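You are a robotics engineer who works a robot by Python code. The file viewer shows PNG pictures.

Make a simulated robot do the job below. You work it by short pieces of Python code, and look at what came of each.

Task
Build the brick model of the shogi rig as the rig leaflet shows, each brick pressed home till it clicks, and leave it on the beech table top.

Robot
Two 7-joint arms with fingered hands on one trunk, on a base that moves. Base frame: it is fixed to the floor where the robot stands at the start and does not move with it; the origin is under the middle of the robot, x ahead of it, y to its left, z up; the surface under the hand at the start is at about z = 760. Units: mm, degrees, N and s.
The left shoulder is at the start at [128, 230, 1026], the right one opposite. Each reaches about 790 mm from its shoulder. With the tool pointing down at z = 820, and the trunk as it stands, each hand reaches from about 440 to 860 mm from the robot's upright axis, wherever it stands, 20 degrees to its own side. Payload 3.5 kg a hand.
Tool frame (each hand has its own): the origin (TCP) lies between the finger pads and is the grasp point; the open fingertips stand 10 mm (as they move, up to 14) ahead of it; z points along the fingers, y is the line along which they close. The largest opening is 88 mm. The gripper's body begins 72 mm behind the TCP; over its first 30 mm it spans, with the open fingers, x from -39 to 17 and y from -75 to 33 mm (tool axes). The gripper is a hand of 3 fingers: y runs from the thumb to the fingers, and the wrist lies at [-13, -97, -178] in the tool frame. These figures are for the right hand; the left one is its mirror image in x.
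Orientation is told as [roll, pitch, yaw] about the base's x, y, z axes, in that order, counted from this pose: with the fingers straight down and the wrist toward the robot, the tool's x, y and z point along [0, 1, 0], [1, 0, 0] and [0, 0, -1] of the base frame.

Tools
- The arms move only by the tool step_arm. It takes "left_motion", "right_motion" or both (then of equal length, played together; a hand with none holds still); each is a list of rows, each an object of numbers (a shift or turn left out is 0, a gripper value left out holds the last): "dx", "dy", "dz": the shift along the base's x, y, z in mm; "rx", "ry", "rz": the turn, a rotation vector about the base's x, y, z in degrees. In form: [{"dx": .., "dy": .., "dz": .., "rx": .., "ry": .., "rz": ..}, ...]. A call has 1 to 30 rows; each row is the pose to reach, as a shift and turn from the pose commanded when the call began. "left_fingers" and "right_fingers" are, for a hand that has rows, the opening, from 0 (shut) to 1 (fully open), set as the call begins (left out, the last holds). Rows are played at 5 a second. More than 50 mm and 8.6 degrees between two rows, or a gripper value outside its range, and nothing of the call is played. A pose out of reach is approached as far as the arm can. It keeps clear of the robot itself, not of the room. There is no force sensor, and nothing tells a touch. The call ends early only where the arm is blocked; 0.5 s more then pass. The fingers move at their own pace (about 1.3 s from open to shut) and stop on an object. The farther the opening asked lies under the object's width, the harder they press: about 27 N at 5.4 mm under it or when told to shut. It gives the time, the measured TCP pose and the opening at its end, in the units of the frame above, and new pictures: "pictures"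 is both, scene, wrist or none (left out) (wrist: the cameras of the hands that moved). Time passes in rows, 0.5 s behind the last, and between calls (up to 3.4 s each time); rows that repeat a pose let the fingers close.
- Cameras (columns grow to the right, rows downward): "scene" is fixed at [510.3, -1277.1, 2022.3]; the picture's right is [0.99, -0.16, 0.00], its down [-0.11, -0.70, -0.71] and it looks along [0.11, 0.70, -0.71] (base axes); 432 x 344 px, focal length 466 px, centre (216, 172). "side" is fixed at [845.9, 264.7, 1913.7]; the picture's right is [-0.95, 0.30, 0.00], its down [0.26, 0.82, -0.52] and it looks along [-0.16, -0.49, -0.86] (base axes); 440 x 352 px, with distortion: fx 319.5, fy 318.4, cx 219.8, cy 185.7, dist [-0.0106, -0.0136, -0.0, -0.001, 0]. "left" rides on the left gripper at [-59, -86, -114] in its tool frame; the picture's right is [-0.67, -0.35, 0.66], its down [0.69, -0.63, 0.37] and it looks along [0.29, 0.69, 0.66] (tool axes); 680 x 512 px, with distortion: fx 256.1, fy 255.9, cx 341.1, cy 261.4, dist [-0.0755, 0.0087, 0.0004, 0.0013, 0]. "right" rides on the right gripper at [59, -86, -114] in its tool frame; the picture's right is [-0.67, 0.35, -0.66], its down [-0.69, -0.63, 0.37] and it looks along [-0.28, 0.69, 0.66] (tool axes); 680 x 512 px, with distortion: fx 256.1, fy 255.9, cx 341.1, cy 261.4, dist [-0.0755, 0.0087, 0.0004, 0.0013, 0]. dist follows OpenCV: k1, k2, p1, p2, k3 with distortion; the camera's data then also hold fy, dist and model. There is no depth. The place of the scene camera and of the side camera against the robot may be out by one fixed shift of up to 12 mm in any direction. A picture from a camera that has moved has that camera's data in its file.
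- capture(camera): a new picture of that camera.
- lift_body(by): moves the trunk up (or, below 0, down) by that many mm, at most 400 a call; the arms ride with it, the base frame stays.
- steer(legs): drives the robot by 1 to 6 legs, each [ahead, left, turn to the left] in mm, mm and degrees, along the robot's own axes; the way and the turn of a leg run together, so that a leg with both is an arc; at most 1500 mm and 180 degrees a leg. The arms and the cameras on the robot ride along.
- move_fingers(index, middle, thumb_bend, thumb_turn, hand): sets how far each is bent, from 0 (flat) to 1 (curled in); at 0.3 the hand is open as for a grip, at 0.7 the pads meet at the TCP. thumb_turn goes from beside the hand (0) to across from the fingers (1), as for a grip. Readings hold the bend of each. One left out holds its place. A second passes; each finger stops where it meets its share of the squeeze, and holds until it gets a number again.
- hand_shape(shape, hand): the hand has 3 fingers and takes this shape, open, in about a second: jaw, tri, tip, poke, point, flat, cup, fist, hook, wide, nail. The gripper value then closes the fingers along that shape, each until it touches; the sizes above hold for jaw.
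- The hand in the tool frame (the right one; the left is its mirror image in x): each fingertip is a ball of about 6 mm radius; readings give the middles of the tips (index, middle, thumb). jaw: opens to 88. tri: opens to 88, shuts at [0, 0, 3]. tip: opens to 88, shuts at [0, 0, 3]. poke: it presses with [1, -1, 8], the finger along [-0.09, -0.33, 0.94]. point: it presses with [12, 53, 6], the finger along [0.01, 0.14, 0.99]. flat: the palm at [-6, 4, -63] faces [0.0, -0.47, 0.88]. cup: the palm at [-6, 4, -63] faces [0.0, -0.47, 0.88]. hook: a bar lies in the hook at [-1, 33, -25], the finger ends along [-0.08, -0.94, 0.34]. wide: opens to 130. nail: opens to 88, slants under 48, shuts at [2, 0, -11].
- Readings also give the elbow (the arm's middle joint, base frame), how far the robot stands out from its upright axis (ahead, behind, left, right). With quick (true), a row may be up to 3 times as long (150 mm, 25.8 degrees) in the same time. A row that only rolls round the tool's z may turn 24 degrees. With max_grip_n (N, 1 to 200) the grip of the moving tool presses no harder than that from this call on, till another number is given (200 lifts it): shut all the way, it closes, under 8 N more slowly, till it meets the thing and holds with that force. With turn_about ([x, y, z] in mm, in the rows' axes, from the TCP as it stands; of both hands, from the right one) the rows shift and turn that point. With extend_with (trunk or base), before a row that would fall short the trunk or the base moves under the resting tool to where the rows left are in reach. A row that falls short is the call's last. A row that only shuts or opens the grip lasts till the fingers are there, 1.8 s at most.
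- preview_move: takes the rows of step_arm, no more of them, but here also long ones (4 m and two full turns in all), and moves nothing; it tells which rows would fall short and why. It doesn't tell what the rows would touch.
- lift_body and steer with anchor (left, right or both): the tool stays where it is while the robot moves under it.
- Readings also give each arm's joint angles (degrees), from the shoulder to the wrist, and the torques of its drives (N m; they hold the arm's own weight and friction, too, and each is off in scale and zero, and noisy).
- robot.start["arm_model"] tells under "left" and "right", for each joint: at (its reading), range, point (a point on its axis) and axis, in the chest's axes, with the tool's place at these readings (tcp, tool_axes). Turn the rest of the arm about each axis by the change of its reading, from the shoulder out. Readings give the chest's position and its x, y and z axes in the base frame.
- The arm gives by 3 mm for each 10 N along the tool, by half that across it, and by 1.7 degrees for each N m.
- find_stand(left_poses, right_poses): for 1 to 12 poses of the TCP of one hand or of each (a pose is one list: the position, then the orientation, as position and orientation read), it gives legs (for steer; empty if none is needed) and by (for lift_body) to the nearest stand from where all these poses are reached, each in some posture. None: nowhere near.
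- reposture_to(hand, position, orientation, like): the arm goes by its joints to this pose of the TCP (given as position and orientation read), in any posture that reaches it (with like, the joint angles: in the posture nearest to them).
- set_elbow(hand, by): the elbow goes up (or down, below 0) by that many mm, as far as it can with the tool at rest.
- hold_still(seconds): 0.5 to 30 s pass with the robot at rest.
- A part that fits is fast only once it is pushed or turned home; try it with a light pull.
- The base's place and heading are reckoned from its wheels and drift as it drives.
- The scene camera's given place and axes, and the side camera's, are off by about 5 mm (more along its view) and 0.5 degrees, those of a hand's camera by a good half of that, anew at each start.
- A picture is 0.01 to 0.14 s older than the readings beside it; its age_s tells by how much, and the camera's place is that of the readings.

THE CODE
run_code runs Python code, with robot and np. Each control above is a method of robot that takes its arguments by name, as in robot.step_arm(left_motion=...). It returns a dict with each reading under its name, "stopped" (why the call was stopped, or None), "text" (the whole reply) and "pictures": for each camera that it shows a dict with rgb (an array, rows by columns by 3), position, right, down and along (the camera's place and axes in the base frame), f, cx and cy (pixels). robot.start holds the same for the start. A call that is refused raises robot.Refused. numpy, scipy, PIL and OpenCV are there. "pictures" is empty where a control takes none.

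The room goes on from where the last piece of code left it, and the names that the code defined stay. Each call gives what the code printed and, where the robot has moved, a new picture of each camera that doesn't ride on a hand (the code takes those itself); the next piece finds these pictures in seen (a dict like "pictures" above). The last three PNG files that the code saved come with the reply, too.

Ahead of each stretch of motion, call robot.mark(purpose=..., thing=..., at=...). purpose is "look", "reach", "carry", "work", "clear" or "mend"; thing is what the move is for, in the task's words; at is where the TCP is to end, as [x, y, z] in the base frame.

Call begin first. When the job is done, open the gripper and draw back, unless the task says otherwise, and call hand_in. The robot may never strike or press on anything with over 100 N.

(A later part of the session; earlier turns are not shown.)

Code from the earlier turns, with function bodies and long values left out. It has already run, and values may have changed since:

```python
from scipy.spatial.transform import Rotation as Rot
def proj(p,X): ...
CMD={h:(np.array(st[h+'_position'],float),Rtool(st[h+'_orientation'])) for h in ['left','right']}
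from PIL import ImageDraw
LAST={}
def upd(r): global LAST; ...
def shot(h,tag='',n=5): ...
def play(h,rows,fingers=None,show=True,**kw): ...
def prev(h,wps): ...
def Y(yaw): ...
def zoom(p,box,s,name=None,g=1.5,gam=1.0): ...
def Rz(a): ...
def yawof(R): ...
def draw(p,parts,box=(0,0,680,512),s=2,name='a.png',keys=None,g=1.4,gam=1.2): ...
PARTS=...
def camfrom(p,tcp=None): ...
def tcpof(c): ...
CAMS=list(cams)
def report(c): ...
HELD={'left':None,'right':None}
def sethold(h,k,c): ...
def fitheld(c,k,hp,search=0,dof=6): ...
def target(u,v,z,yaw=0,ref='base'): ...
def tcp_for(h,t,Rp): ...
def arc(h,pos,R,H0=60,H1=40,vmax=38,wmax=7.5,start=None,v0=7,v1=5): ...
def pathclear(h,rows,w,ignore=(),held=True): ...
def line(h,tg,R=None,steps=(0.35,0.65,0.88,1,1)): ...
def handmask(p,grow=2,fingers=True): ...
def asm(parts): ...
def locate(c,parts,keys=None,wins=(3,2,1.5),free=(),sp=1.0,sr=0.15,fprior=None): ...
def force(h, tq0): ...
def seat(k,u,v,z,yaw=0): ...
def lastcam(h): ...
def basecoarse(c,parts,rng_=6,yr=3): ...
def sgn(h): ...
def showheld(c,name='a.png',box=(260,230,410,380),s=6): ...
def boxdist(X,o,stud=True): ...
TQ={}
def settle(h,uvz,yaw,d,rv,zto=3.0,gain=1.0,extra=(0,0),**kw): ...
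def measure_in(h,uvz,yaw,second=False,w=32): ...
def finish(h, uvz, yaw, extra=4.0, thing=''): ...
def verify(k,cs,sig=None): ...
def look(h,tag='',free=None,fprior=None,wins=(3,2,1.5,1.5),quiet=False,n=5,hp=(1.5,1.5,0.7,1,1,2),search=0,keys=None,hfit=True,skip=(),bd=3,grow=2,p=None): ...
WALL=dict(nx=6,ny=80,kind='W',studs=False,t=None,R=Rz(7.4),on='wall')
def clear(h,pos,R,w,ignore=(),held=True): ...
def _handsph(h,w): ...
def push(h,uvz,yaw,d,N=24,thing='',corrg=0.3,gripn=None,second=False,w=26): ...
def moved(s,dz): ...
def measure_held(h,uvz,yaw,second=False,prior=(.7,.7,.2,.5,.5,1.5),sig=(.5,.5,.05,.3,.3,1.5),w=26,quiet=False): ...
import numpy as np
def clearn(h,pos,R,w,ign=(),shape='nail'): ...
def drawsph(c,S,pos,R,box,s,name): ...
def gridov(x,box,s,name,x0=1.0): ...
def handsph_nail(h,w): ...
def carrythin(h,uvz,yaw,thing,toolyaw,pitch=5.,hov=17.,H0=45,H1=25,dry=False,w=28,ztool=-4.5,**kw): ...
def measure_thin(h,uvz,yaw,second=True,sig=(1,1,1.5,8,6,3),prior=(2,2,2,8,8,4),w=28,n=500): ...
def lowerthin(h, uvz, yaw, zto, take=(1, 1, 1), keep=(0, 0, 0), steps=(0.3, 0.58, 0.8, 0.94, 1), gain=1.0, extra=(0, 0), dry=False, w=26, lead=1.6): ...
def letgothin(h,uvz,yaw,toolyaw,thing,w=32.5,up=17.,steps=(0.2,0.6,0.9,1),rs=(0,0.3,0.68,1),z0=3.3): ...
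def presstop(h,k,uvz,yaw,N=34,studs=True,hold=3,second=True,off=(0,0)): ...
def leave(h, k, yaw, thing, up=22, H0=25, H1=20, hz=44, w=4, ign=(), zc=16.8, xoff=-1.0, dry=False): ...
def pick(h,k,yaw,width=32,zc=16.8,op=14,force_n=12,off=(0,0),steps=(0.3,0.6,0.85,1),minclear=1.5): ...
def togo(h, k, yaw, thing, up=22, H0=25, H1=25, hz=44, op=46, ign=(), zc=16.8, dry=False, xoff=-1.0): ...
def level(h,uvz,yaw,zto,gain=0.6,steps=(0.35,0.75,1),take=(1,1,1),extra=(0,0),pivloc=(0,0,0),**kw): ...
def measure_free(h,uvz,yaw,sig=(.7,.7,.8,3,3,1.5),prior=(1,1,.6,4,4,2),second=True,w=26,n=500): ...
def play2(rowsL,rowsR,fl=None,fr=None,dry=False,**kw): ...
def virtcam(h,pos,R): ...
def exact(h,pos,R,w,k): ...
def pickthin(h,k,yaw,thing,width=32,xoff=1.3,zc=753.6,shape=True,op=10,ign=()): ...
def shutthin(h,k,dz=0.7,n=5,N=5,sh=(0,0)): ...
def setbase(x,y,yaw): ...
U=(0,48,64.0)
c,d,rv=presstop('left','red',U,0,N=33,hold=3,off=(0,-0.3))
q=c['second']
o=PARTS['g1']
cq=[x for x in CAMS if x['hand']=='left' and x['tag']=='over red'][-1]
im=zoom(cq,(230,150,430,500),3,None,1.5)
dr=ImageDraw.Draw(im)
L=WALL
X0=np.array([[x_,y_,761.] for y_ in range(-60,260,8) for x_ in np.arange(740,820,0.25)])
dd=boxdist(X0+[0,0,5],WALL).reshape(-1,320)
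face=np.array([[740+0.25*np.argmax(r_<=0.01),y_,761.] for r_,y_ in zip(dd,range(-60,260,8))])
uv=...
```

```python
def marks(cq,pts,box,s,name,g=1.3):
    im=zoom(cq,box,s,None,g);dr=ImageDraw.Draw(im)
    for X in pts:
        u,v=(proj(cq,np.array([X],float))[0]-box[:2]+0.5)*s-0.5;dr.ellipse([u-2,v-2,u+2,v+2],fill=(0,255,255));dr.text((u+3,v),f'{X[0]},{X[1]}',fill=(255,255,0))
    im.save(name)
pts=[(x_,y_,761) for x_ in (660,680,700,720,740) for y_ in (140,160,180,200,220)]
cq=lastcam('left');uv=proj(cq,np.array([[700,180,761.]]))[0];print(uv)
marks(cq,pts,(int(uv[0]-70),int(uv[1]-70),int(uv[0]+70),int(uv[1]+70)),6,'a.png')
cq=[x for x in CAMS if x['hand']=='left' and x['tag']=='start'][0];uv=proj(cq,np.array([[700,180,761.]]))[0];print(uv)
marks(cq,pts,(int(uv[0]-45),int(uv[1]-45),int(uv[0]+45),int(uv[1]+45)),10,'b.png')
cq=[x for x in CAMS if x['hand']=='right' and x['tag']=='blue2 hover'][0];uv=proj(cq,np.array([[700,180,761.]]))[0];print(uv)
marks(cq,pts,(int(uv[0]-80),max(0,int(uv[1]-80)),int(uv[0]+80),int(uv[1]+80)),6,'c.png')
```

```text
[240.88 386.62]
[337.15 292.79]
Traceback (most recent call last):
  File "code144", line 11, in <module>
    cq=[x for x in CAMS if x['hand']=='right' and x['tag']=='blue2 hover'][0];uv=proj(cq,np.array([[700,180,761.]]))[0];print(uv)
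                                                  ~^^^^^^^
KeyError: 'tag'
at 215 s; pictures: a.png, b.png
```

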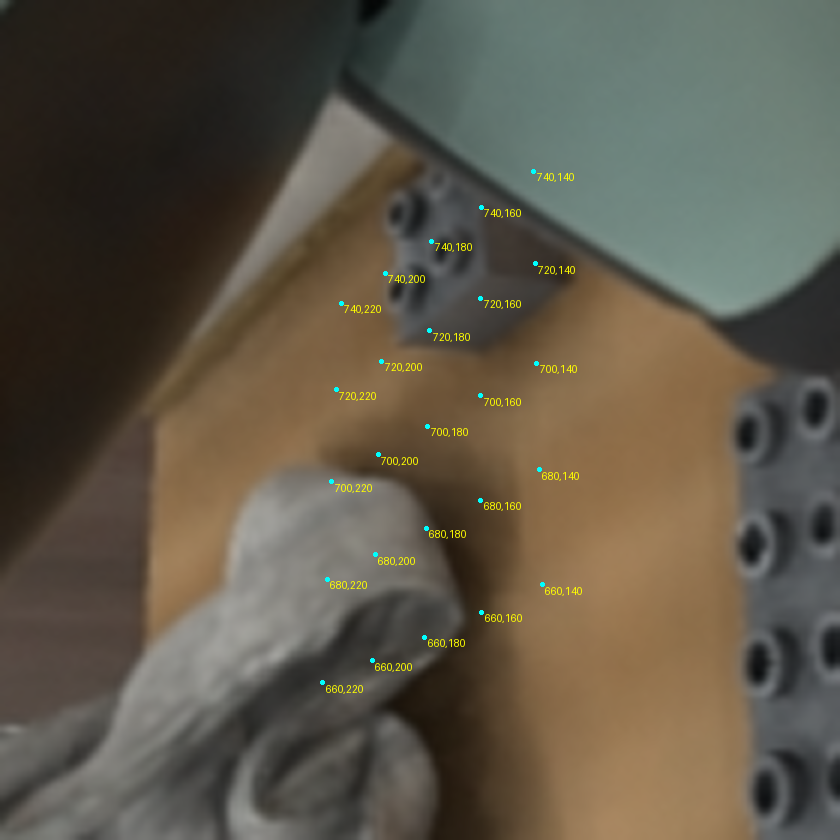

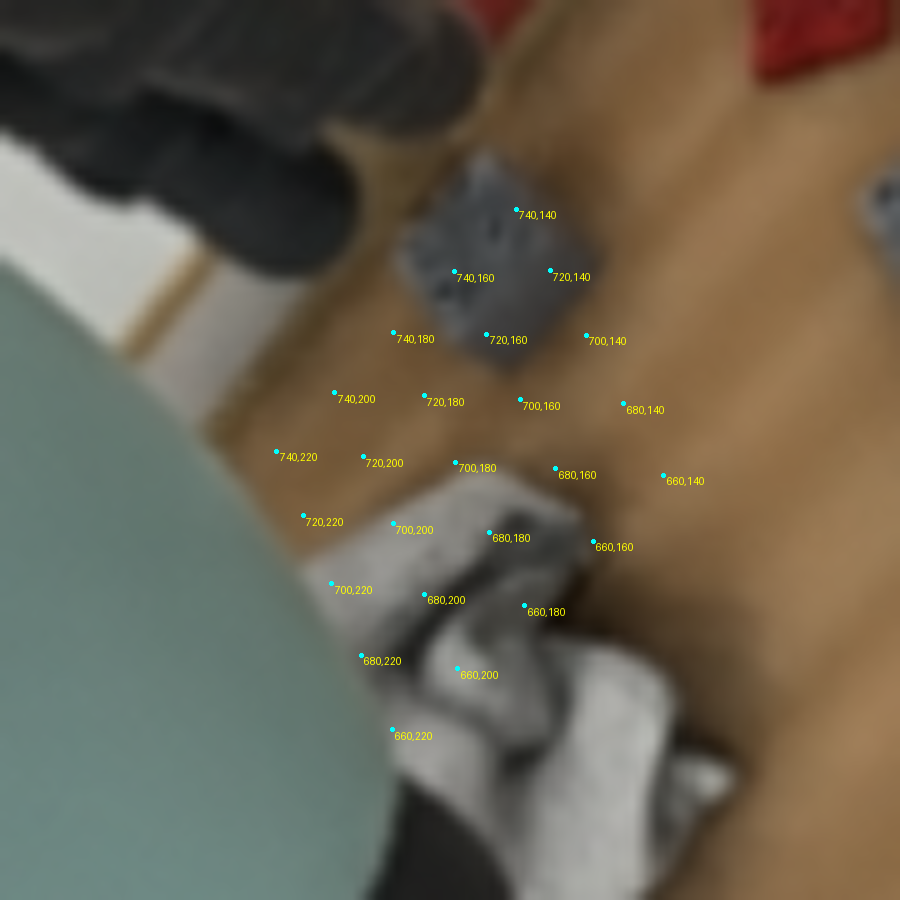

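```python
def YT(yaw,tilt=0.):
    if np.ndim(yaw)==2: return yaw
    R=Y(yaw);return Rot.from_rotvec(R[:,1]*np.radians(tilt)).as_matrix()@R
def leave(h,k,yaw,thing,up=22,H0=25,H1=20,hz=44,w=4,ign=(),zc=16.8,xoff=-1.,dry=False,extra=0):
    # lift off after a press from above (fingers stay as they are) and arc to above the next part
    o=PARTS[k];Rg=YT(yaw);xh=Rg[:,0]*[1,1,0];g=o['t']-xh*xoff*sgn(h)+[0,0,hz];p_,R=CMD[h];z=tcpof(lastcam(h))[0][2]
    st0=(np.r_[p_[:2],z+up],R)
    rows=[(np.r_[p_[:2],(p_[2]-extra+z)/2],R),(np.r_[p_[:2],z+1],R),(np.r_[p_[:2],z+0.45*up],R),st0]+arc(h,g,Rg,H0,H1,start=st0,v0=14,wmax=8.2)
    cl_=pathclear(h,rows[3:],w,ign);print('clear',cl_);t=prev(h,rows[:30]);print(t,len(rows))
    if dry: return rows
    if min(x[0] for x in cl_)<3 or 'every row' not in t: raise RuntimeError('path')
    if extra: play(h,[(p_-[0,0,extra],R)],show=False);print('F',force(h,TQ[h]))
    robot.mark(purpose='reach',thing=thing,at=[float(x) for x in g-[0,0,hz-zc]])
    play(h,rows)
    c=look(h,'over '+k,free={k:3});print(k,PARTS[k]['t'],yawof(PARTS[k]['R']),c['fit'].get(k));return c
def pick(h,k,yaw,width=32,zc=16.8,op=14,force_n=12,off=(0,0),steps=(0.3,0.6,0.85,1),minclear=1.5):
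    o=PARTS[k];Rg=YT(yaw);xh=Rg[:,0]*[1,1,0];xh/=np.linalg.norm(xh)
    g=o['t']-xh*(-1.0+off[0])*sgn(h)-Rg[:,1]*off[1]+[0,0,zc];g[:2]-=3*Rg[:2,2];e=tcpof(lastcam(h))[0]-CMD[h][0]
    cl_=clear(h,g,Rg,width+op,(k,));print('clear',cl_)
    if cl_[0]<minclear: raise RuntimeError('too close')
    tg=g-np.r_[e[:2]*0.6,0.3]
    f=(width+op)/88
    play(h,line(h,tg,Rg,steps=steps),fingers=None if abs(LAST[h+'_grip_width']-width-op)<3 else f,show=False,max_grip_n=force_n)
    play(h,[(tg,Rg)]*1,fingers=0,max_grip_n=force_n)
    print(LAST[h+'_fingertips'])
    c=look(h,k+' closed',skip=(k,),grow=4)
    PARTS[k]['on']='hand';fitheld(c,k,(3,3,4),3,3);sethold(h,k,c)
    return c
seat('red',*U)
Rg=YT(yawof(PARTS['g1']['R'])-90,10);g=PARTS['g1']['t']+[0,0,15]
print(prev('left',[(CMD['left'][0]+[0,0,40],CMD['left'][1]),(g+[0,0,80],Rg),(g,Rg)]))
c=leave('left','g1',Rg,'first grey brick',up=20,H0=5,H1=25,hz=50,extra=3)
draw(c,PARTS,(230,120,530,420),3,'a.png')
```

```text
every row is in reach
clear [(17.8, 'red'), (18.5, 'red'), (20.2, 'red'), (28.2, 'red'), (40.0, 'red'), (53.5, 'red'), (66.2, 'red'), (75.0, 'beam'), (73.6, 'beam'), (66.2, 'g1'), (55.6, 'g1'), (48.0, 'g1'), (42.6, 'g1'), (36.3, 'g1'), (31.2, 'g1')]
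every row is in reach 18
F [ 1.91 -0.04 25.41]
left t 219.1 at [727.1 147.5 813.1] [10.1, -0.3, -84.6] err [3.51 2.82 2.1 ] [-0.29 -0.13  0.25] w 0.0
vision tcp [724.09 146.47 813.7 ] [  9.96  -0.18 -84.82] -read [-3.01 -1.03  0.6 ] [ 0.1   0.15 -0.22] -cmd [0.51 1.79 2.7 ] sd [0.29 0.14 0.24 0.04 0.05 0.05]
 base [ 677.31 -103.8   761.  ] [ 0.    0.   11.61] moved [-0.02 -0.51  0.  ] (131, 0.92)
g1 [724.94 145.07 761.  ] 5.669268013445485 (104, 0.3)
at 219 s; pictures: scene, side, a.png
```

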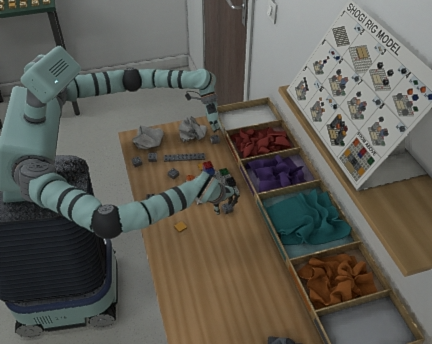

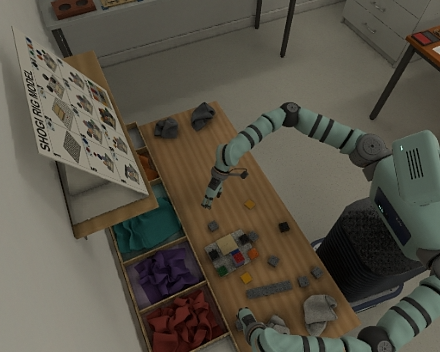

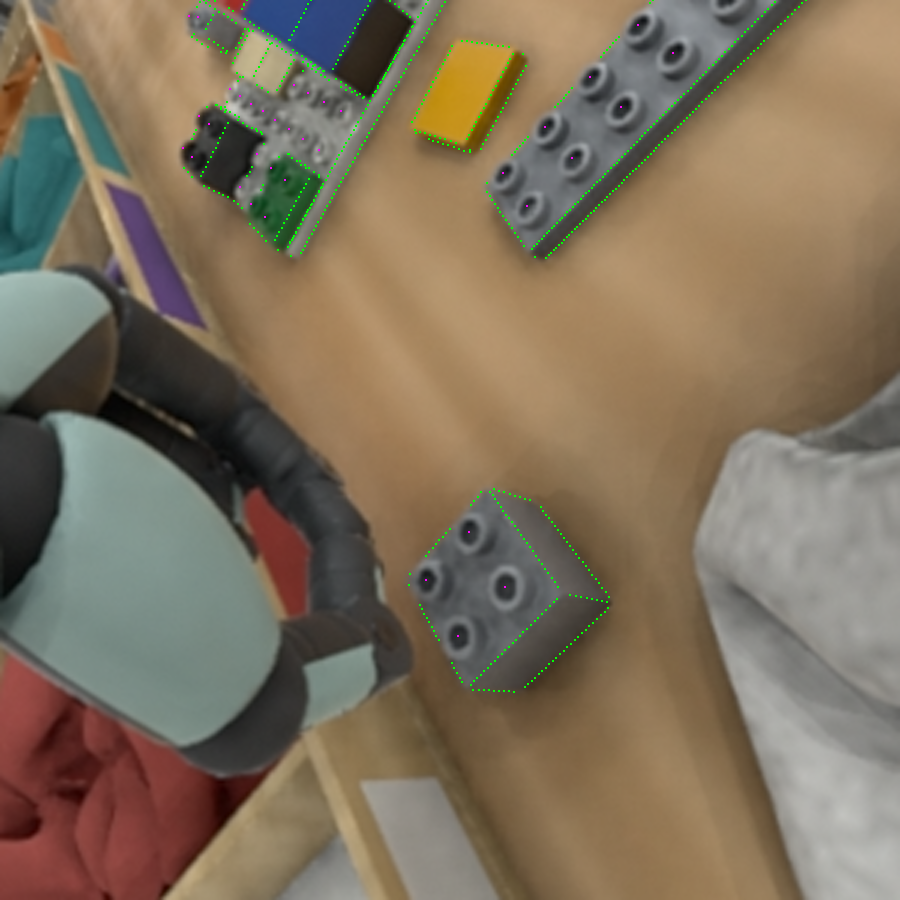

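```python
setbase(677.35,-103.28,11.64)
cR=look('right','waiting');verify('red',[cR]);verify('blue3',[cR]);verify('k3',[cR]);verify('k1',[cR])
zoom(cR,(140,10,250,120),8,'b.png')
upd(robot.hand_shape(shape='jaw',hand='left'))
Rg=YT(yawof(PARTS['g1']['R'])-90,10)
c=pick('left','g1',Rg,zc=15.5,off=(-1,0),steps=(0.2,0.45,0.7,0.9,1))
showheld(c)
```

```text
vision tcp [ 691.17 -284.41  850.82] [-0.11 -0.17 34.8 ] -read [-0.23 -0.51 -0.88] [ 0.03 -0.07  0.1 ] -cmd [1.17 0.59 0.82] sd [0.22 0.13 0.18 0.03 0.05 0.03]
 base [ 677.37 -103.08  761.  ] [ 0.    0.   11.63] moved [0.02 0.2  0.  ] (237, 0.34)
 multi red [(61, 0.32)] sd [0.05 0.05 0.15 0.55 0.6  0.1 ]
seat of red [ 0.   -0.    0.16] [0.  0.3 0. ]
 multi blue3 [(70, 0.38)] sd [0.05 0.05 0.53 1.11 0.57 0.1 ]
seat of blue3 [ 0.   -0.    0.28] [ 0.39 -0.13 -0.  ]
 multi k3 [(56, 0.17)] sd [0.05 0.05 0.35 0.96 0.91 0.1 ]
seat of k3 [ 0.   -0.    0.05] [-0.12  0.35  0.  ]
 multi k1 [(97, 0.28)] sd [0.05 0.05 0.26 0.69 0.36 0.1 ]
seat of k1 [-0.   -0.   -0.18] [-0.08  0.16 -0.01]
clear (29.7, 'wall')
left t 223.5 at [723.  144.5 777.6] [9.9, -0.1, -84.3] err [0.87 0.75 1.4 ] [-0.11  0.09  0.03] w 26.1
[[-5.0, 19.0, 3.7], [8.5, 20.0, 3.1], [0.1, -20.8, 3.3]]
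vision tcp [721.25 144.47 777.97] [  9.84  -0.05 -84.37] -read [-1.75 -0.03  0.37] [ 0.05  0.06 -0.07] -cmd [-0.88  0.72  1.77] sd [0.25 0.15 0.25 0.05 0.05 0.05]
 base [ 677.27 -103.68  761.  ] [ 0.    0.   11.57] moved [-0.1  -0.61  0.  ] (131, 0.87)
 held fit {'g1': (68, 0.38)} {'g1': array([0.15, 0.22, 0.53])}
in hand g1 [ 1.44 -0.74 17.47] rot [ 0.02  9.84 89.86]
at 223 s; pictures: scene, side, b.png, a.png
```

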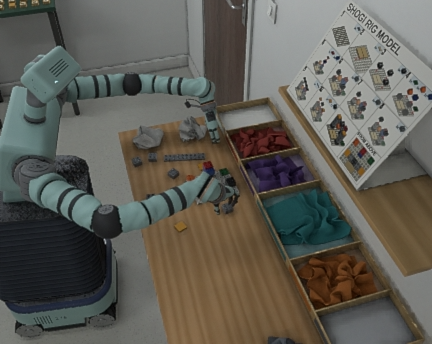

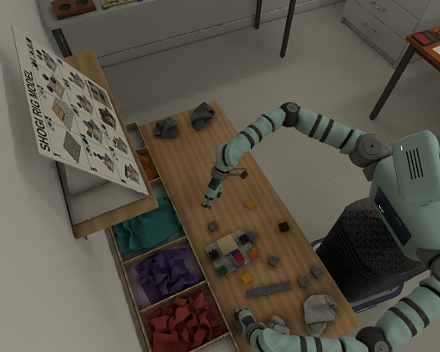

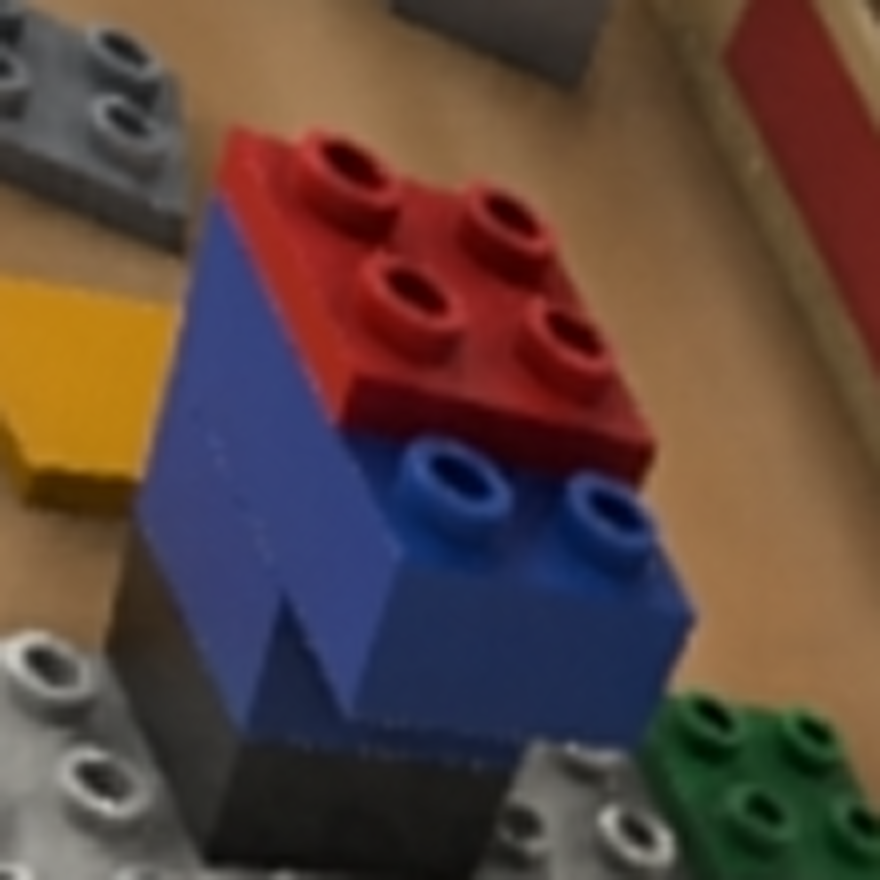

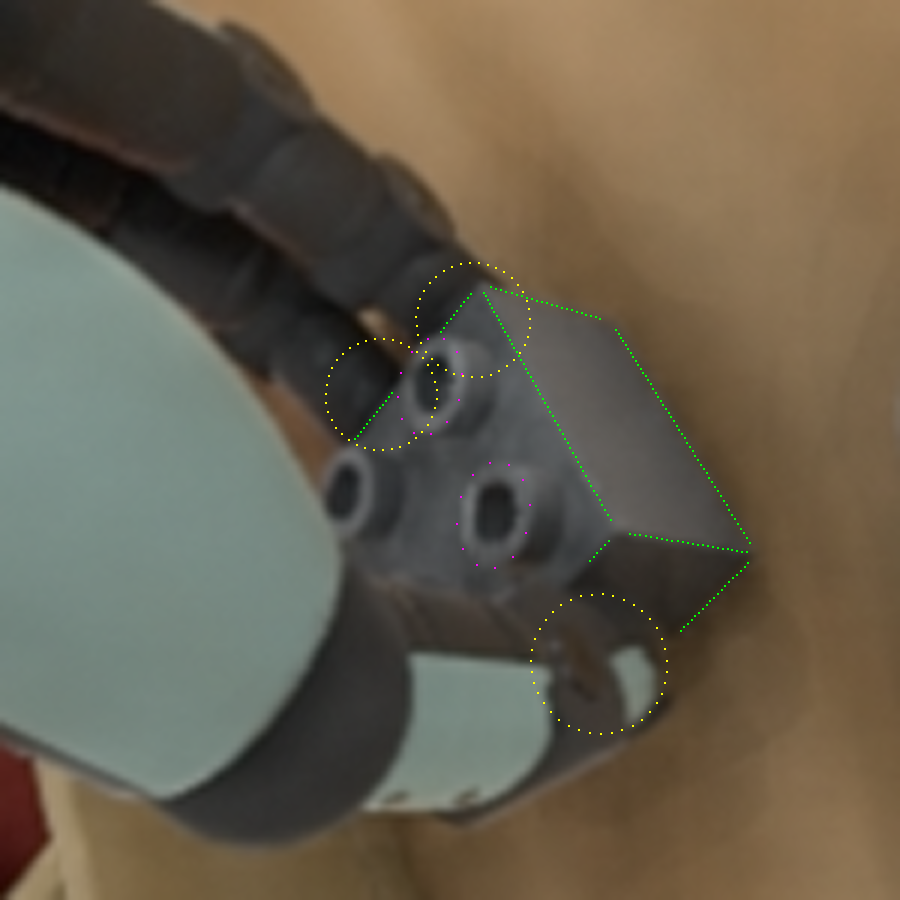

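```python
from scipy.interpolate import CubicSpline
def bez(h,ctrl,R,vmax=38,wmax=8.2,v0=7,v1=6,start=None):
    p0,Ra=start or CMD[h];P=np.array([p0]+[np.array(x,float) for x in ctrl]);n=len(P)-1
    from math import comb
    t=np.linspace(0,1,600)[:,None];C=sum(comb(n,i)*t**i*(1-t)**(n-i)*P[i] for i in range(n+1))
    s=np.r_[0,np.cumsum(np.linalg.norm(np.diff(C,axis=0),axis=1))];L=s[-1];rv=Rot.from_matrix(R@Ra.T).as_rotvec();ang=np.degrees(np.linalg.norm(rv))
    for N in range(4,40):
        v=np.array([min(vmax,v0+10*i,v1+9*(N-1-i)) for i in range(N)],float)
        if v.sum()>=L and ang/N*1.25<=wmax: break
    ss=np.cumsum(v)/v.sum()*L;w=np.minimum(1,np.minimum(np.arange(1,N+1),np.arange(N,0,-1))/2.5);w=np.cumsum(w)/w.sum()
    return [(np.array([np.interp(x,s,C[:,j]) for j in range(3)]),Rot.from_rotvec(rv*a).as_matrix()@Ra) for x,a in zip(ss,w)]
def carry(h,uvz,yaw,thing,H0=50,H1=35,gap=2.5,w=26,dyaw=0.,dry=False,via=None,free=False,**kw):
    tt,Rp=target(*uvz,yaw);pos,R=tcp_for(h,tt+[0,0,4.4+gap],Rz(-dyaw)@Rp);p_=CMD[h][0];e=pos+[0,0,4]
    rows=(arc(h,e,R,H0,H1,wmax=8.2,v1=7) if via is None else bez(h,[p_+[0,0,H0]]+list(via)+[e+[0,0,H1],e],R))+[(pos+[0,0,1.2],R),(pos,R)]
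    cl_=pathclear(h,rows,w);t=prev(h,rows[:30]);print('clear',cl_,t,len(rows))
    if dry: return rows
    if min(x[0] for x in cl_)<1.5 or 'every row' not in t: raise RuntimeError('too close')
    robot.mark(purpose='carry',thing=thing,at=[float(x) for x in pos-[0,0,4.4+gap]])
    play(h,rows)
    return (measure_free if free else measure_held)(h,uvz,yaw,**kw)
setbase(677.35,-103.2,11.63)
U=(-64,-16,25.6)
rows=carry('left',U,0,'first grey brick',H0=60,H1=40,via=[(640,60,840),(560,-60,850)],dry=True)
for a,b in rows: print(a)
```

```text
clear [(30.3, 'wall'), (35.7, 'wall'), (44.0, 'beam'), (37.2, 'beam'), (44.6, 'beam'), (41.8, 'red'), (19.9, 'red'), (14.5, 'blue3'), (28.1, 'blue3'), (32.3, 'k1'), (23.8, 'k1'), (12.3, 'k1'), (6.5, 'k1'), (3.7, 'k1'), (2.5, 'k1')] every row is in reach 15
[721.67 143.28 783.05]
[716.75 138.03 797.96]
[702.75 122.11 813.66]
[681.41  95.32 825.82]
[660.37  65.38 833.46]
[641.24  33.68 838.62]
[624.76   0.31 842.14]
[611.95 -34.74 844.15]
[604.45 -71.32 844.03]
[ 604.38 -103.48  840.3 ]
[ 609.42 -124.69  831.74]
[ 613.26 -132.67  820.29]
[ 613.73 -133.38  814.47]
[ 613.73 -133.38  811.67]
[ 613.73 -133.38  810.47]
at 223 s; pictures: scene, side
```

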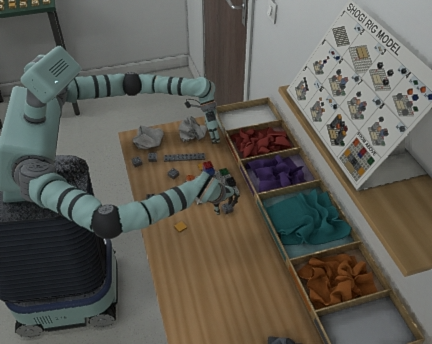

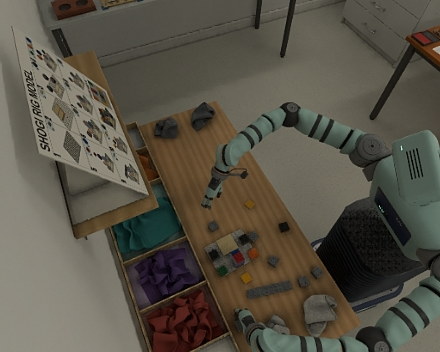

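```python
c,d,rv=carry('left',U,0,'first grey brick',H0=66,H1=40,via=[(640,55,845),(556,-60,850)],second=True,free=True)
showheld(c)
q=c['second'];uv=proj(q,target(*U)[0][None])[0];draw(q,PARTS,(int(uv[0]-60),max(0,int(uv[1]-70)),int(uv[0]+60),int(uv[1]+50)),7,'c.png')
```

```text
clear [(30.2, 'wall'), (34.9, 'wall'), (46.4, 'beam'), (40.2, 'beam'), (47.7, 'beam'), (43.7, 'red'), (21.8, 'red'), (15.2, 'red'), (29.2, 'blue3'), (32.7, 'k1'), (23.9, 'k1'), (12.4, 'k1'), (6.5, 'k1'), (3.7, 'k1'), (2.5, 'k1')] every row is in reach 15
left t 227.5 at [ 612.4 -131.4  811.2] [9.8, -0.3, -78.2] err [-1.33  1.98  0.73] [-0.26 -0.01  0.03] w 25.2
vision tcp [ 611.94 -131.45  812.11] [  9.96  -0.27 -78.18] -read [-0.46 -0.05  0.91] [ 0.06 -0.15  0.02] -cmd [-1.79  1.93  1.65] sd [0.11 0.13 0.08 0.04 0.04 0.03]
 base [ 677.16 -103.3   761.  ] [ 0.    0.   11.63] moved [-0.19 -0.1   0.  ] (176, 0.46)
 multi g1 [(69, 0.24), (18, 0.26)] sd [0.2  0.31 0.35 0.73 0.49 0.42]
in hand g1 [ 1.83 -1.42 17.11] rot [ 0.41 10.37 89.33]
REL [-0.81  2.93  8.97] [ 0.26  0.41 -0.48]
at 227 s; pictures: scene, side, a.png, c.png
```

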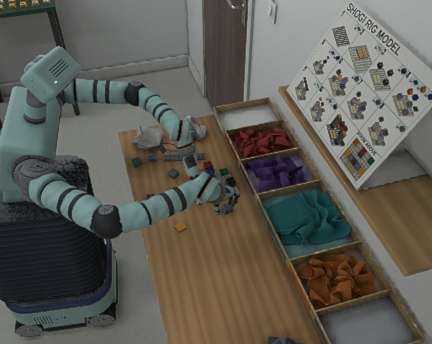

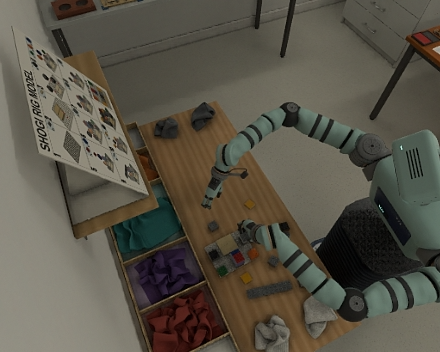

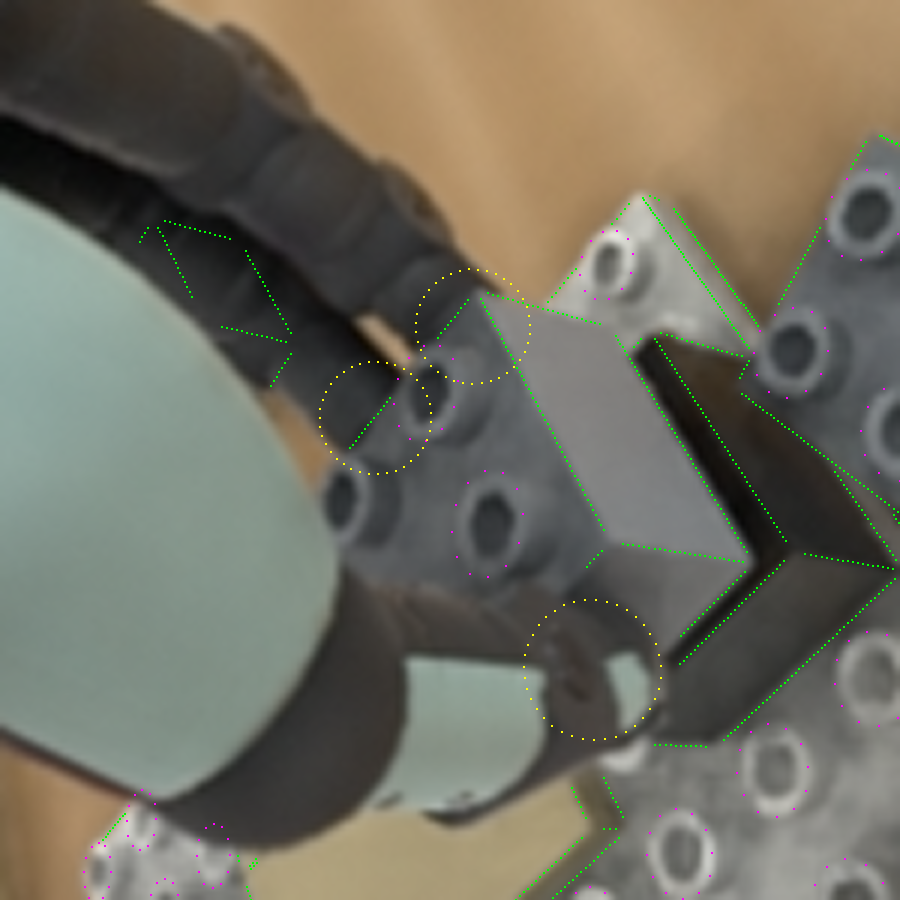

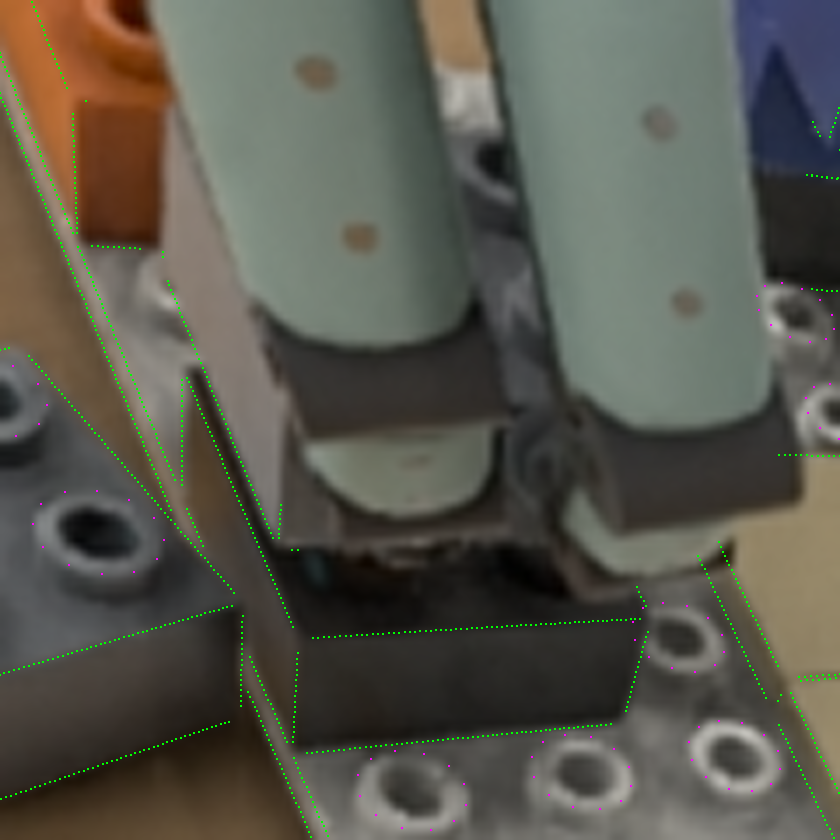

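```python
c,d,rv=settle('left',U,0,d,rv,zto=3.1,gain=0.68,second=True)
showheld(c)
```

```text
F [ 1.8  -0.81  0.75]
vision tcp [ 613.13 -133.19  806.93] [  9.9   -0.19 -77.71] -read [-0.77 -0.89  0.83] [ 0.03 -0.1  -0.01] -cmd [-1.56  2.07  2.34] sd [0.1  0.11 0.07 0.04 0.03 0.02]
 base [ 677.29 -103.42  761.  ] [ 0.    0.   11.59] moved [ 0.13 -0.13  0.  ] (172, 0.39)
 multi g1 [(68, 0.21), (16, 0.32)] sd [0.15 0.2  0.18 0.41 0.33 0.39]
in hand g1 [ 2.07 -1.21 17.14] rot [ 0.22 10.1  89.22]
REL [0.14 0.95 3.8 ] [ 0.12  0.22 -0.07]
at 228 s; pictures: scene, side, a.png
```

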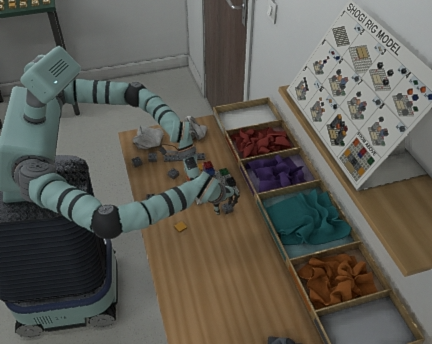

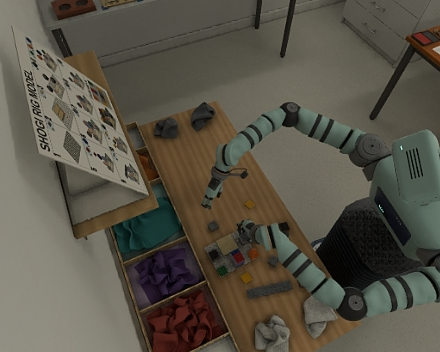

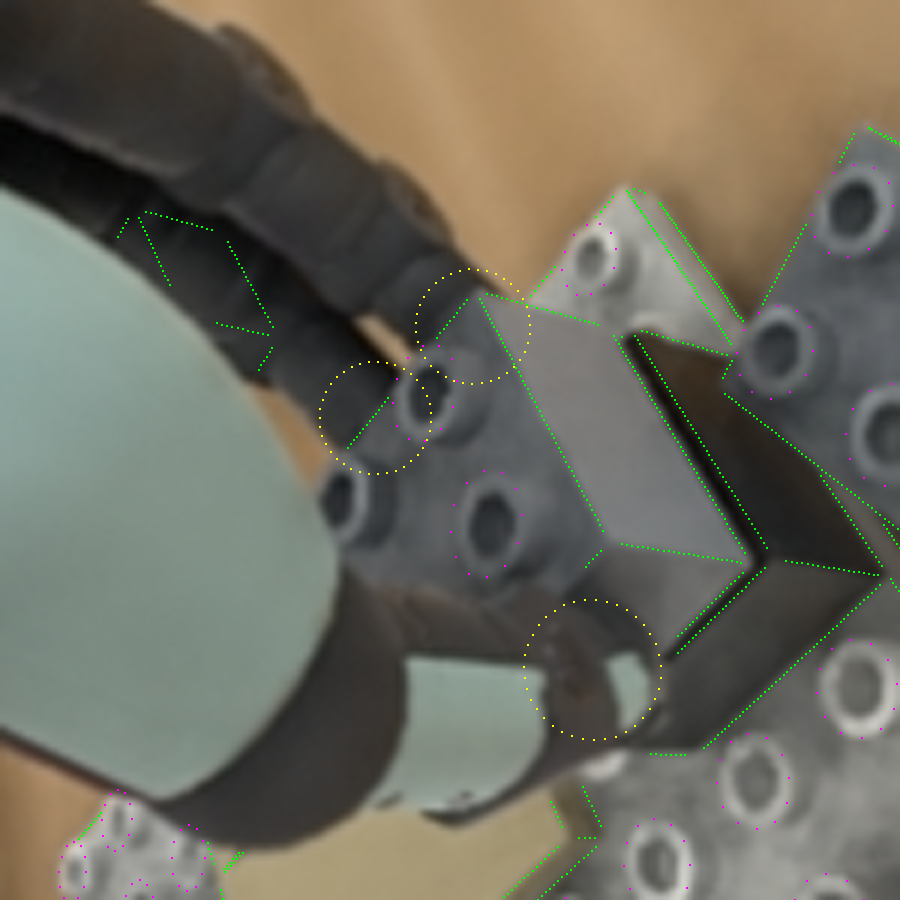

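```python
c,d,rv=settle('left',U,0,d*[0,1,1],rv,zto=2.7,gain=1.0,second=True)
showheld(c)
```

```text
F [0.84 0.61 3.57]
vision tcp [ 613.65 -135.42  805.8 ] [  9.92  -0.23 -77.72] -read [-0.75 -0.92  0.8 ] [ 0.1  -0.1  -0.01] -cmd [-1.24  0.77  2.31] sd [0.1  0.11 0.08 0.04 0.03 0.02]
 base [ 677.64 -104.17  761.  ] [ 0.    0.   11.81] moved [ 0.35 -0.75  0.  ] (175, 0.44)
 multi g1 [(65, 0.21), (16, 0.18)] sd [0.14 0.21 0.18 0.42 0.32 0.39]
in hand g1 [ 2.53 -1.   17.28] rot [ 0.26  9.39 89.17]
REL [ 0.42 -0.51  2.62] [ 0.28 -0.49 -0.34]
at 229 s; pictures: scene, side, a.png
```

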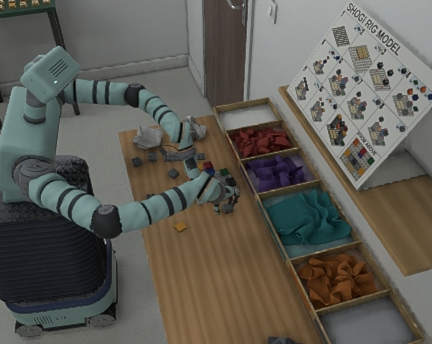

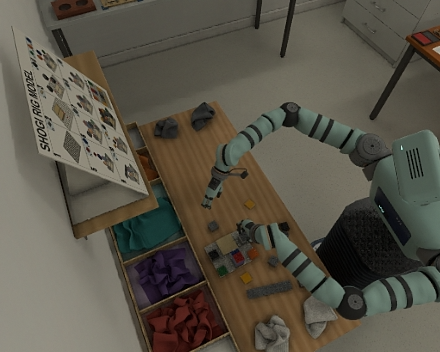

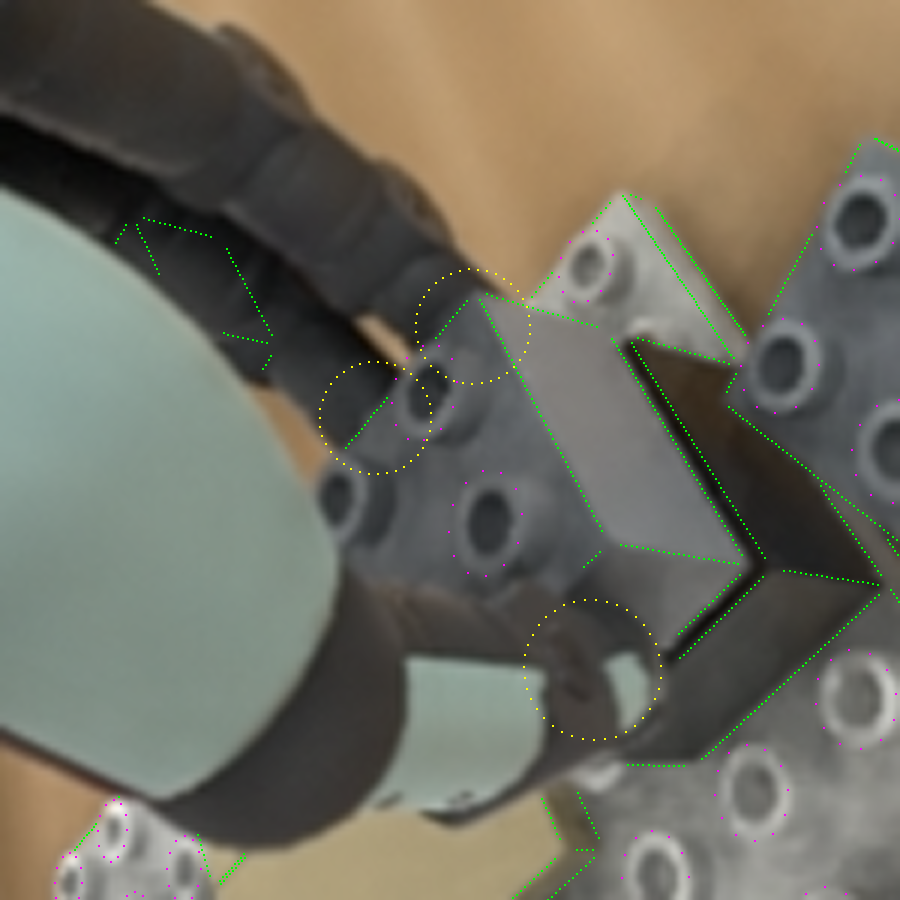

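```python
c,d,rv=push('left',U,0,d,29,'first grey brick',gripn=18,corrg=0.3,second=True)
showheld(c)
```

```text
F [ 1.08  3.   17.45] [[-4.1, 16.9, 2.4], [9.5, 18.2, 1.7], [0.7, -20.1, 2.7]]
vision tcp [ 615.55 -133.71  801.58] [  9.83  -0.57 -77.91] -read [ 0.85 -0.21  1.48] [ 0.02  0.07 -0.31] -cmd [0.83 2.36 9.16] sd [0.1  0.12 0.11 0.04 0.04 0.03]
 base [ 679.81 -102.92  761.  ] [ 0.    0.   11.56] moved [2.17 1.25 0.  ] (181, 0.43)
 multi g1 [(65, 0.49), (9, 0.63)] sd [0.17 0.3  0.3  0.77 0.54 0.38]
in hand g1 [ 1.92 -2.59 13.88] rot [ 0.96  9.93 89.46]
 multi g1 [(66, 0.29), (3, 1.04)] sd [0.05 0.05 0.23 0.52 0.46 0.1 ]
REL free [-0.88  1.21  1.61] [ 0.46  0.18 -0.  ]  centred [0.   0.   0.27] [ 0.28  0.08 -0.01]
at 230 s; pictures: scene, side, a.png
```

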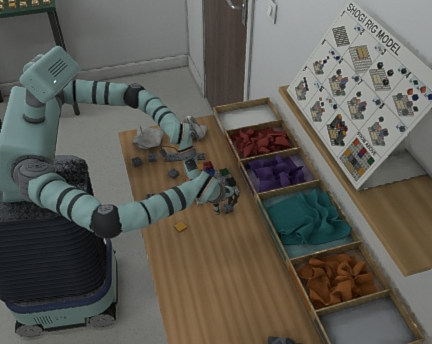

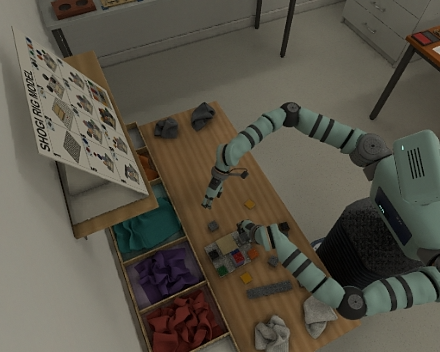

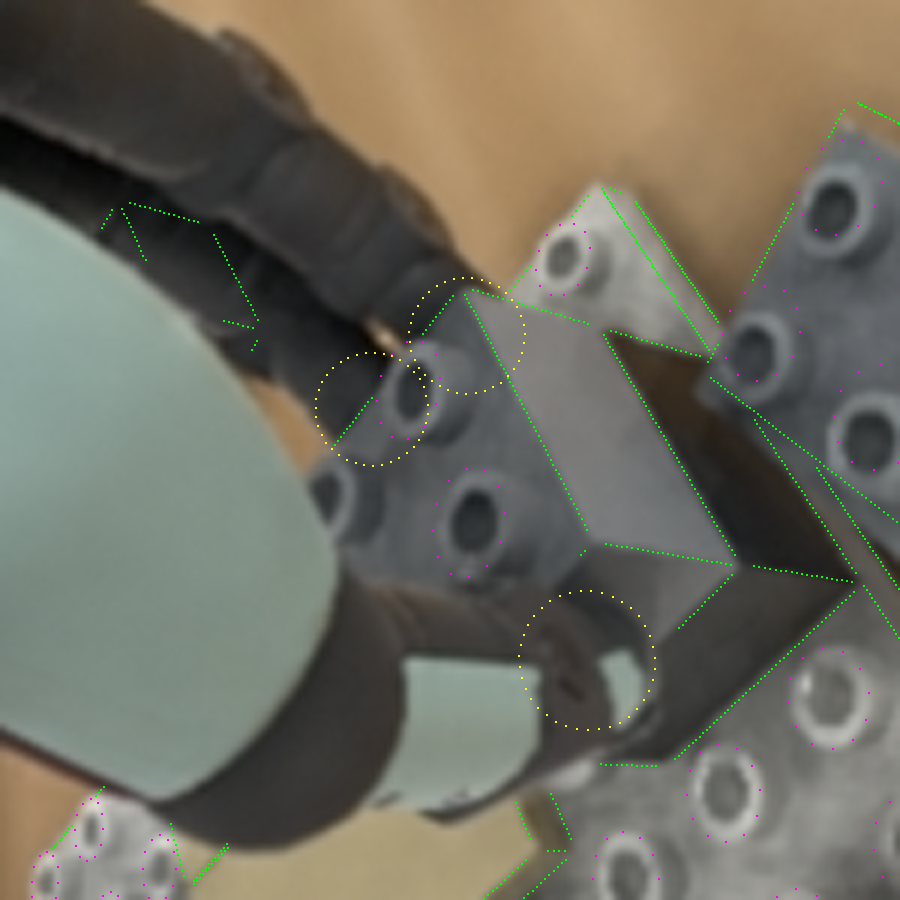

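```python
_look=look
def look(h,tag='',free=None,fprior=None,wins=(3,2,1.5,1.5),quiet=False,n=5,hp=(1.5,1.5,0.7,1,1,2),search=0,keys=None,hfit=True,skip=(),bd=3,grow=2,p=None):
    p=p or shot(h,tag,n);c=camfrom(p);c['mask']=handmask(c,grow);c['hmask']=handmask(c,fingers=False);c['cmd']=CMD[h]
    k=HELD[h][0] if HELD[h] else None
    def put():
        pos,R=tcpof(c);PARTS[k].update(t=pos+R@HELD[h][1],R=R@HELD[h][2],on='hand')
    if k: put()
    ks=[a for a in (keys or PARTS) if a!=k and PARTS[a].get('on') not in('hand','wall') and a not in skip]
    fr=dict(free or {});fp=dict(fprior or {});b0=dict(PARTS['base']);A=asm(PARTS)
    lo=[a for a in ks if a not in A and a not in fr]
    if lo:
        # several starts, keep the one that explains most edge points
        best=None
        for ww,kk in (((3,2),lo),((6,4,3,2),lo),((5,3,2),[a for a in ks if a not in fr])):
            c1=locate(dict(c),PARTS,kk,ww)
            if kk is not lo: c1=locate(c1,PARTS,lo,(3,2))
            sc=sum(v[0]*np.exp(-(v[1]/0.6)**2) for a,v in c1['fit'].items() if a in lo and v)
            if best is None or sc>best[0]*1.02: best=(sc,c1)
        c=best[1]
    if bd:
        fr['base']=bd;fp['base']=[2,2,1] if bd==3 else [3,3,3,3,3,2]
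        if np.linalg.norm(c['position']-b0['t'])<260: basecoarse(c,PARTS)
        else: fp['base']=[.5,.5,.3]
    c=locate(c,PARTS,ks,wins,fr,fprior=fp)
    if not quiet:
        report(c)
        if 'base' in fr: print(' base',PARTS['base']['t'],Rot.from_matrix(PARTS['base']['R']).as_euler('xyz',degrees=True),'moved',PARTS['base']['t']-b0['t'],c['fit'].get('base'))
    if k:
        put()
        if hfit: fitheld(c,k,hp,search);sethold(h,k,c)
    CAMS.append(c);return c
setbase(677.64,-104.17,11.81)
c,d,rv=measure_in('left',U,0,True)
print(c['fit'])
showheld(c)
finish('left',U,0,extra=4)
```

```text
vision tcp [ 613.65 -135.29  801.3 ] [  9.97  -0.48 -77.6 ] -read [-1.05 -1.79  1.2 ] [ 0.13 -0.04 -0.  ] -cmd [-1.08  0.78  8.89] sd [0.09 0.1  0.07 0.04 0.03 0.02]
 base [ 677.7  -104.14  761.  ] [ 0.    0.   11.84] moved [0.06 0.03 0.  ] (181, 0.39)
 multi g1 [(51, 0.27), (1, 0.32)] sd [0.35 0.42 0.52 0.73 0.71 0.5 ]
in hand g1 [ 2.64 -1.07 15.74] rot [ 0.51 10.05 89.09]
 multi g1 [(64, 0.31), (17, 0.61)] sd [0.05 0.05 0.22 0.55 0.45 0.1 ]
REL free [ 0.24 -0.36 -0.36] [ 0.17  0.11 -0.34]  centred [0.02 0.   0.09] [ 0.28  0.03 -0.01]
{'base': (181, 0.39), 'tanA': (6, 1.23), 'tanB': (62, 0.26), 'yelA': (69, 0.32), 'red': (67, 0.34), 'g3': (123, 0.4), 'g4': (89, 0.48), 'k1': (55, 0.51), 'k2': (64, 0.19), 'k3': (30, 0.31), 'k4': (83, 0.48), 'blue2': (45, 0.3), 'blue3': (79, 0.37), 'orange': (165, 0.49)}
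F [ 1.43 -0.69 -2.13]
at 232 s; pictures: scene, side, a.png
```

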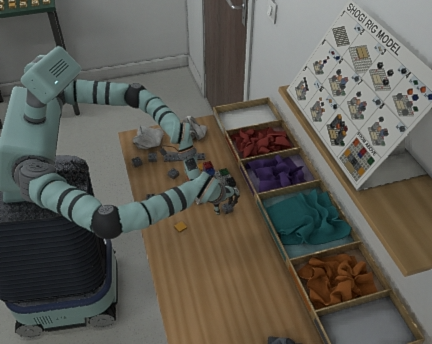

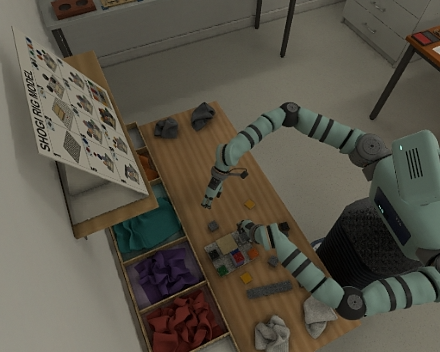

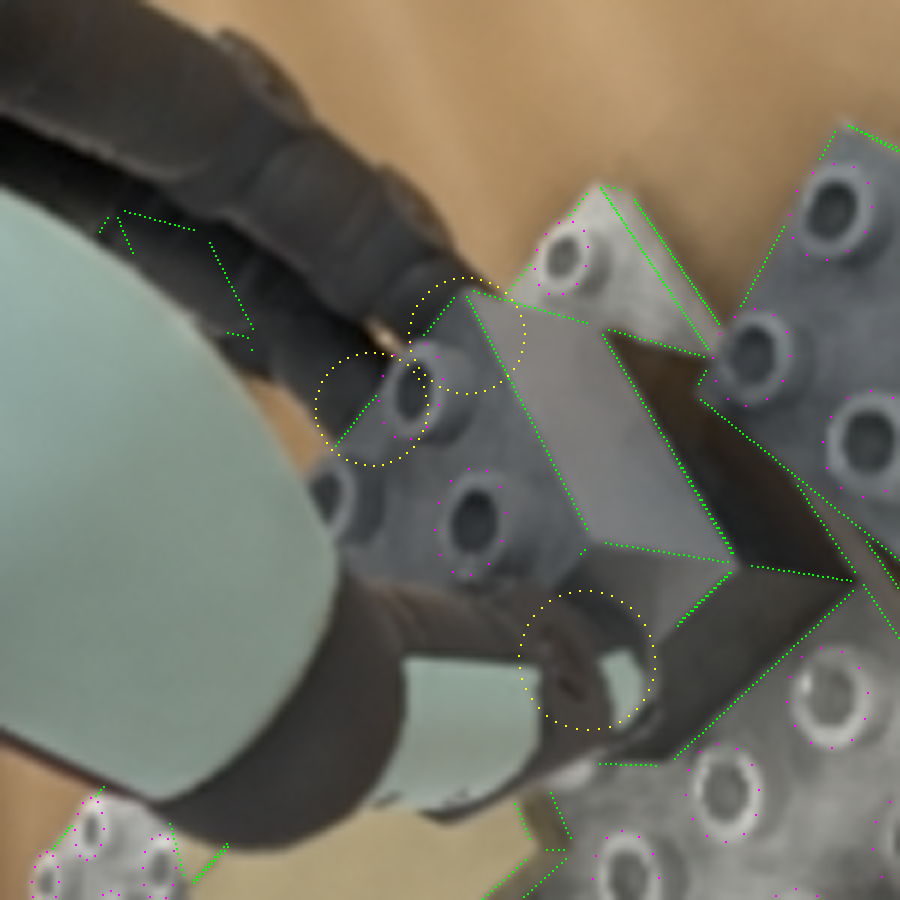

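```python
PL=(np.array([670.,160,890]),YT(-72,4))
q=virtcam('left',*PL);print(q['position'],proj(q,np.array([target(64,-16,45)[0],target(64,-16,90)[0],target(-64,-16,45)[0],target(-64,-16,90)[0]])))
p_,R=CMD['left'];st0=(p_+[0,0,24],R)
rowsL=[(p_,R),(p_+[0,0,2],R),(p_+[0,0,11],R),st0]+bez('left',[st0[0]+[0,0,35],(590,-40,880),PL[0]],PL[1],start=st0,v0=14)
print(pathclear('left',rowsL[3:],46,('g1',)))
o=PARTS['g2'];Rg=Y(yawof(o['R']));g=o['t']-Rg@[-1,0,0]+[0,0,44]
rr=arc('right',g,Rg,0,15,wmax=8.2);rowsR=[CMD['right']]*(len(rowsL)-len(rr))+rr
print(pathclear('right',rr,46))
play2(rowsL,rowsR,dry=True)
```

```text
[583.82 219.33 997.66] [[326.15 178.29]
 [303.01 162.07]
 [386.13 107.79]
 [364.86  83.49]]
[(26.0, 'k1'), (37.9, 'k1'), (45.0, 'red'), (41.8, 'blue3'), (35.0, 'red'), (35.0, 'red'), (53.0, 'red'), (79.4, 'red'), (104.8, 'beam'), (107.8, 'beam'), (113.9, 'beam'), (114.0, 'wall'), (112.2, 'wall')]
[(56.5, 'g2'), (46.9, 'g2'), (35.1, 'g2'), (25.5, 'g2'), (19.4, 'g2'), (15.0, 'g2')]
hands apart [109, 109, 108, 106, 104, 115, 141, 174, 205, 237, 263, 279, 279, 279, 280, 283]
every row is in reach
left fingertips at the last pose, as now bent (base frame): [[672.0, 144.0, 887.0], [684.0, 147.0, 889.0], [665.0, 182.0, 888.0]]
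right fingertips at the last pose, as now bent (base frame): [[738.0, -207.0, 802.0], [741.0, -222.0, 802.0], [683.0, -231.0, 803.0]] 16
at 232 s; pictures: scene, side
```

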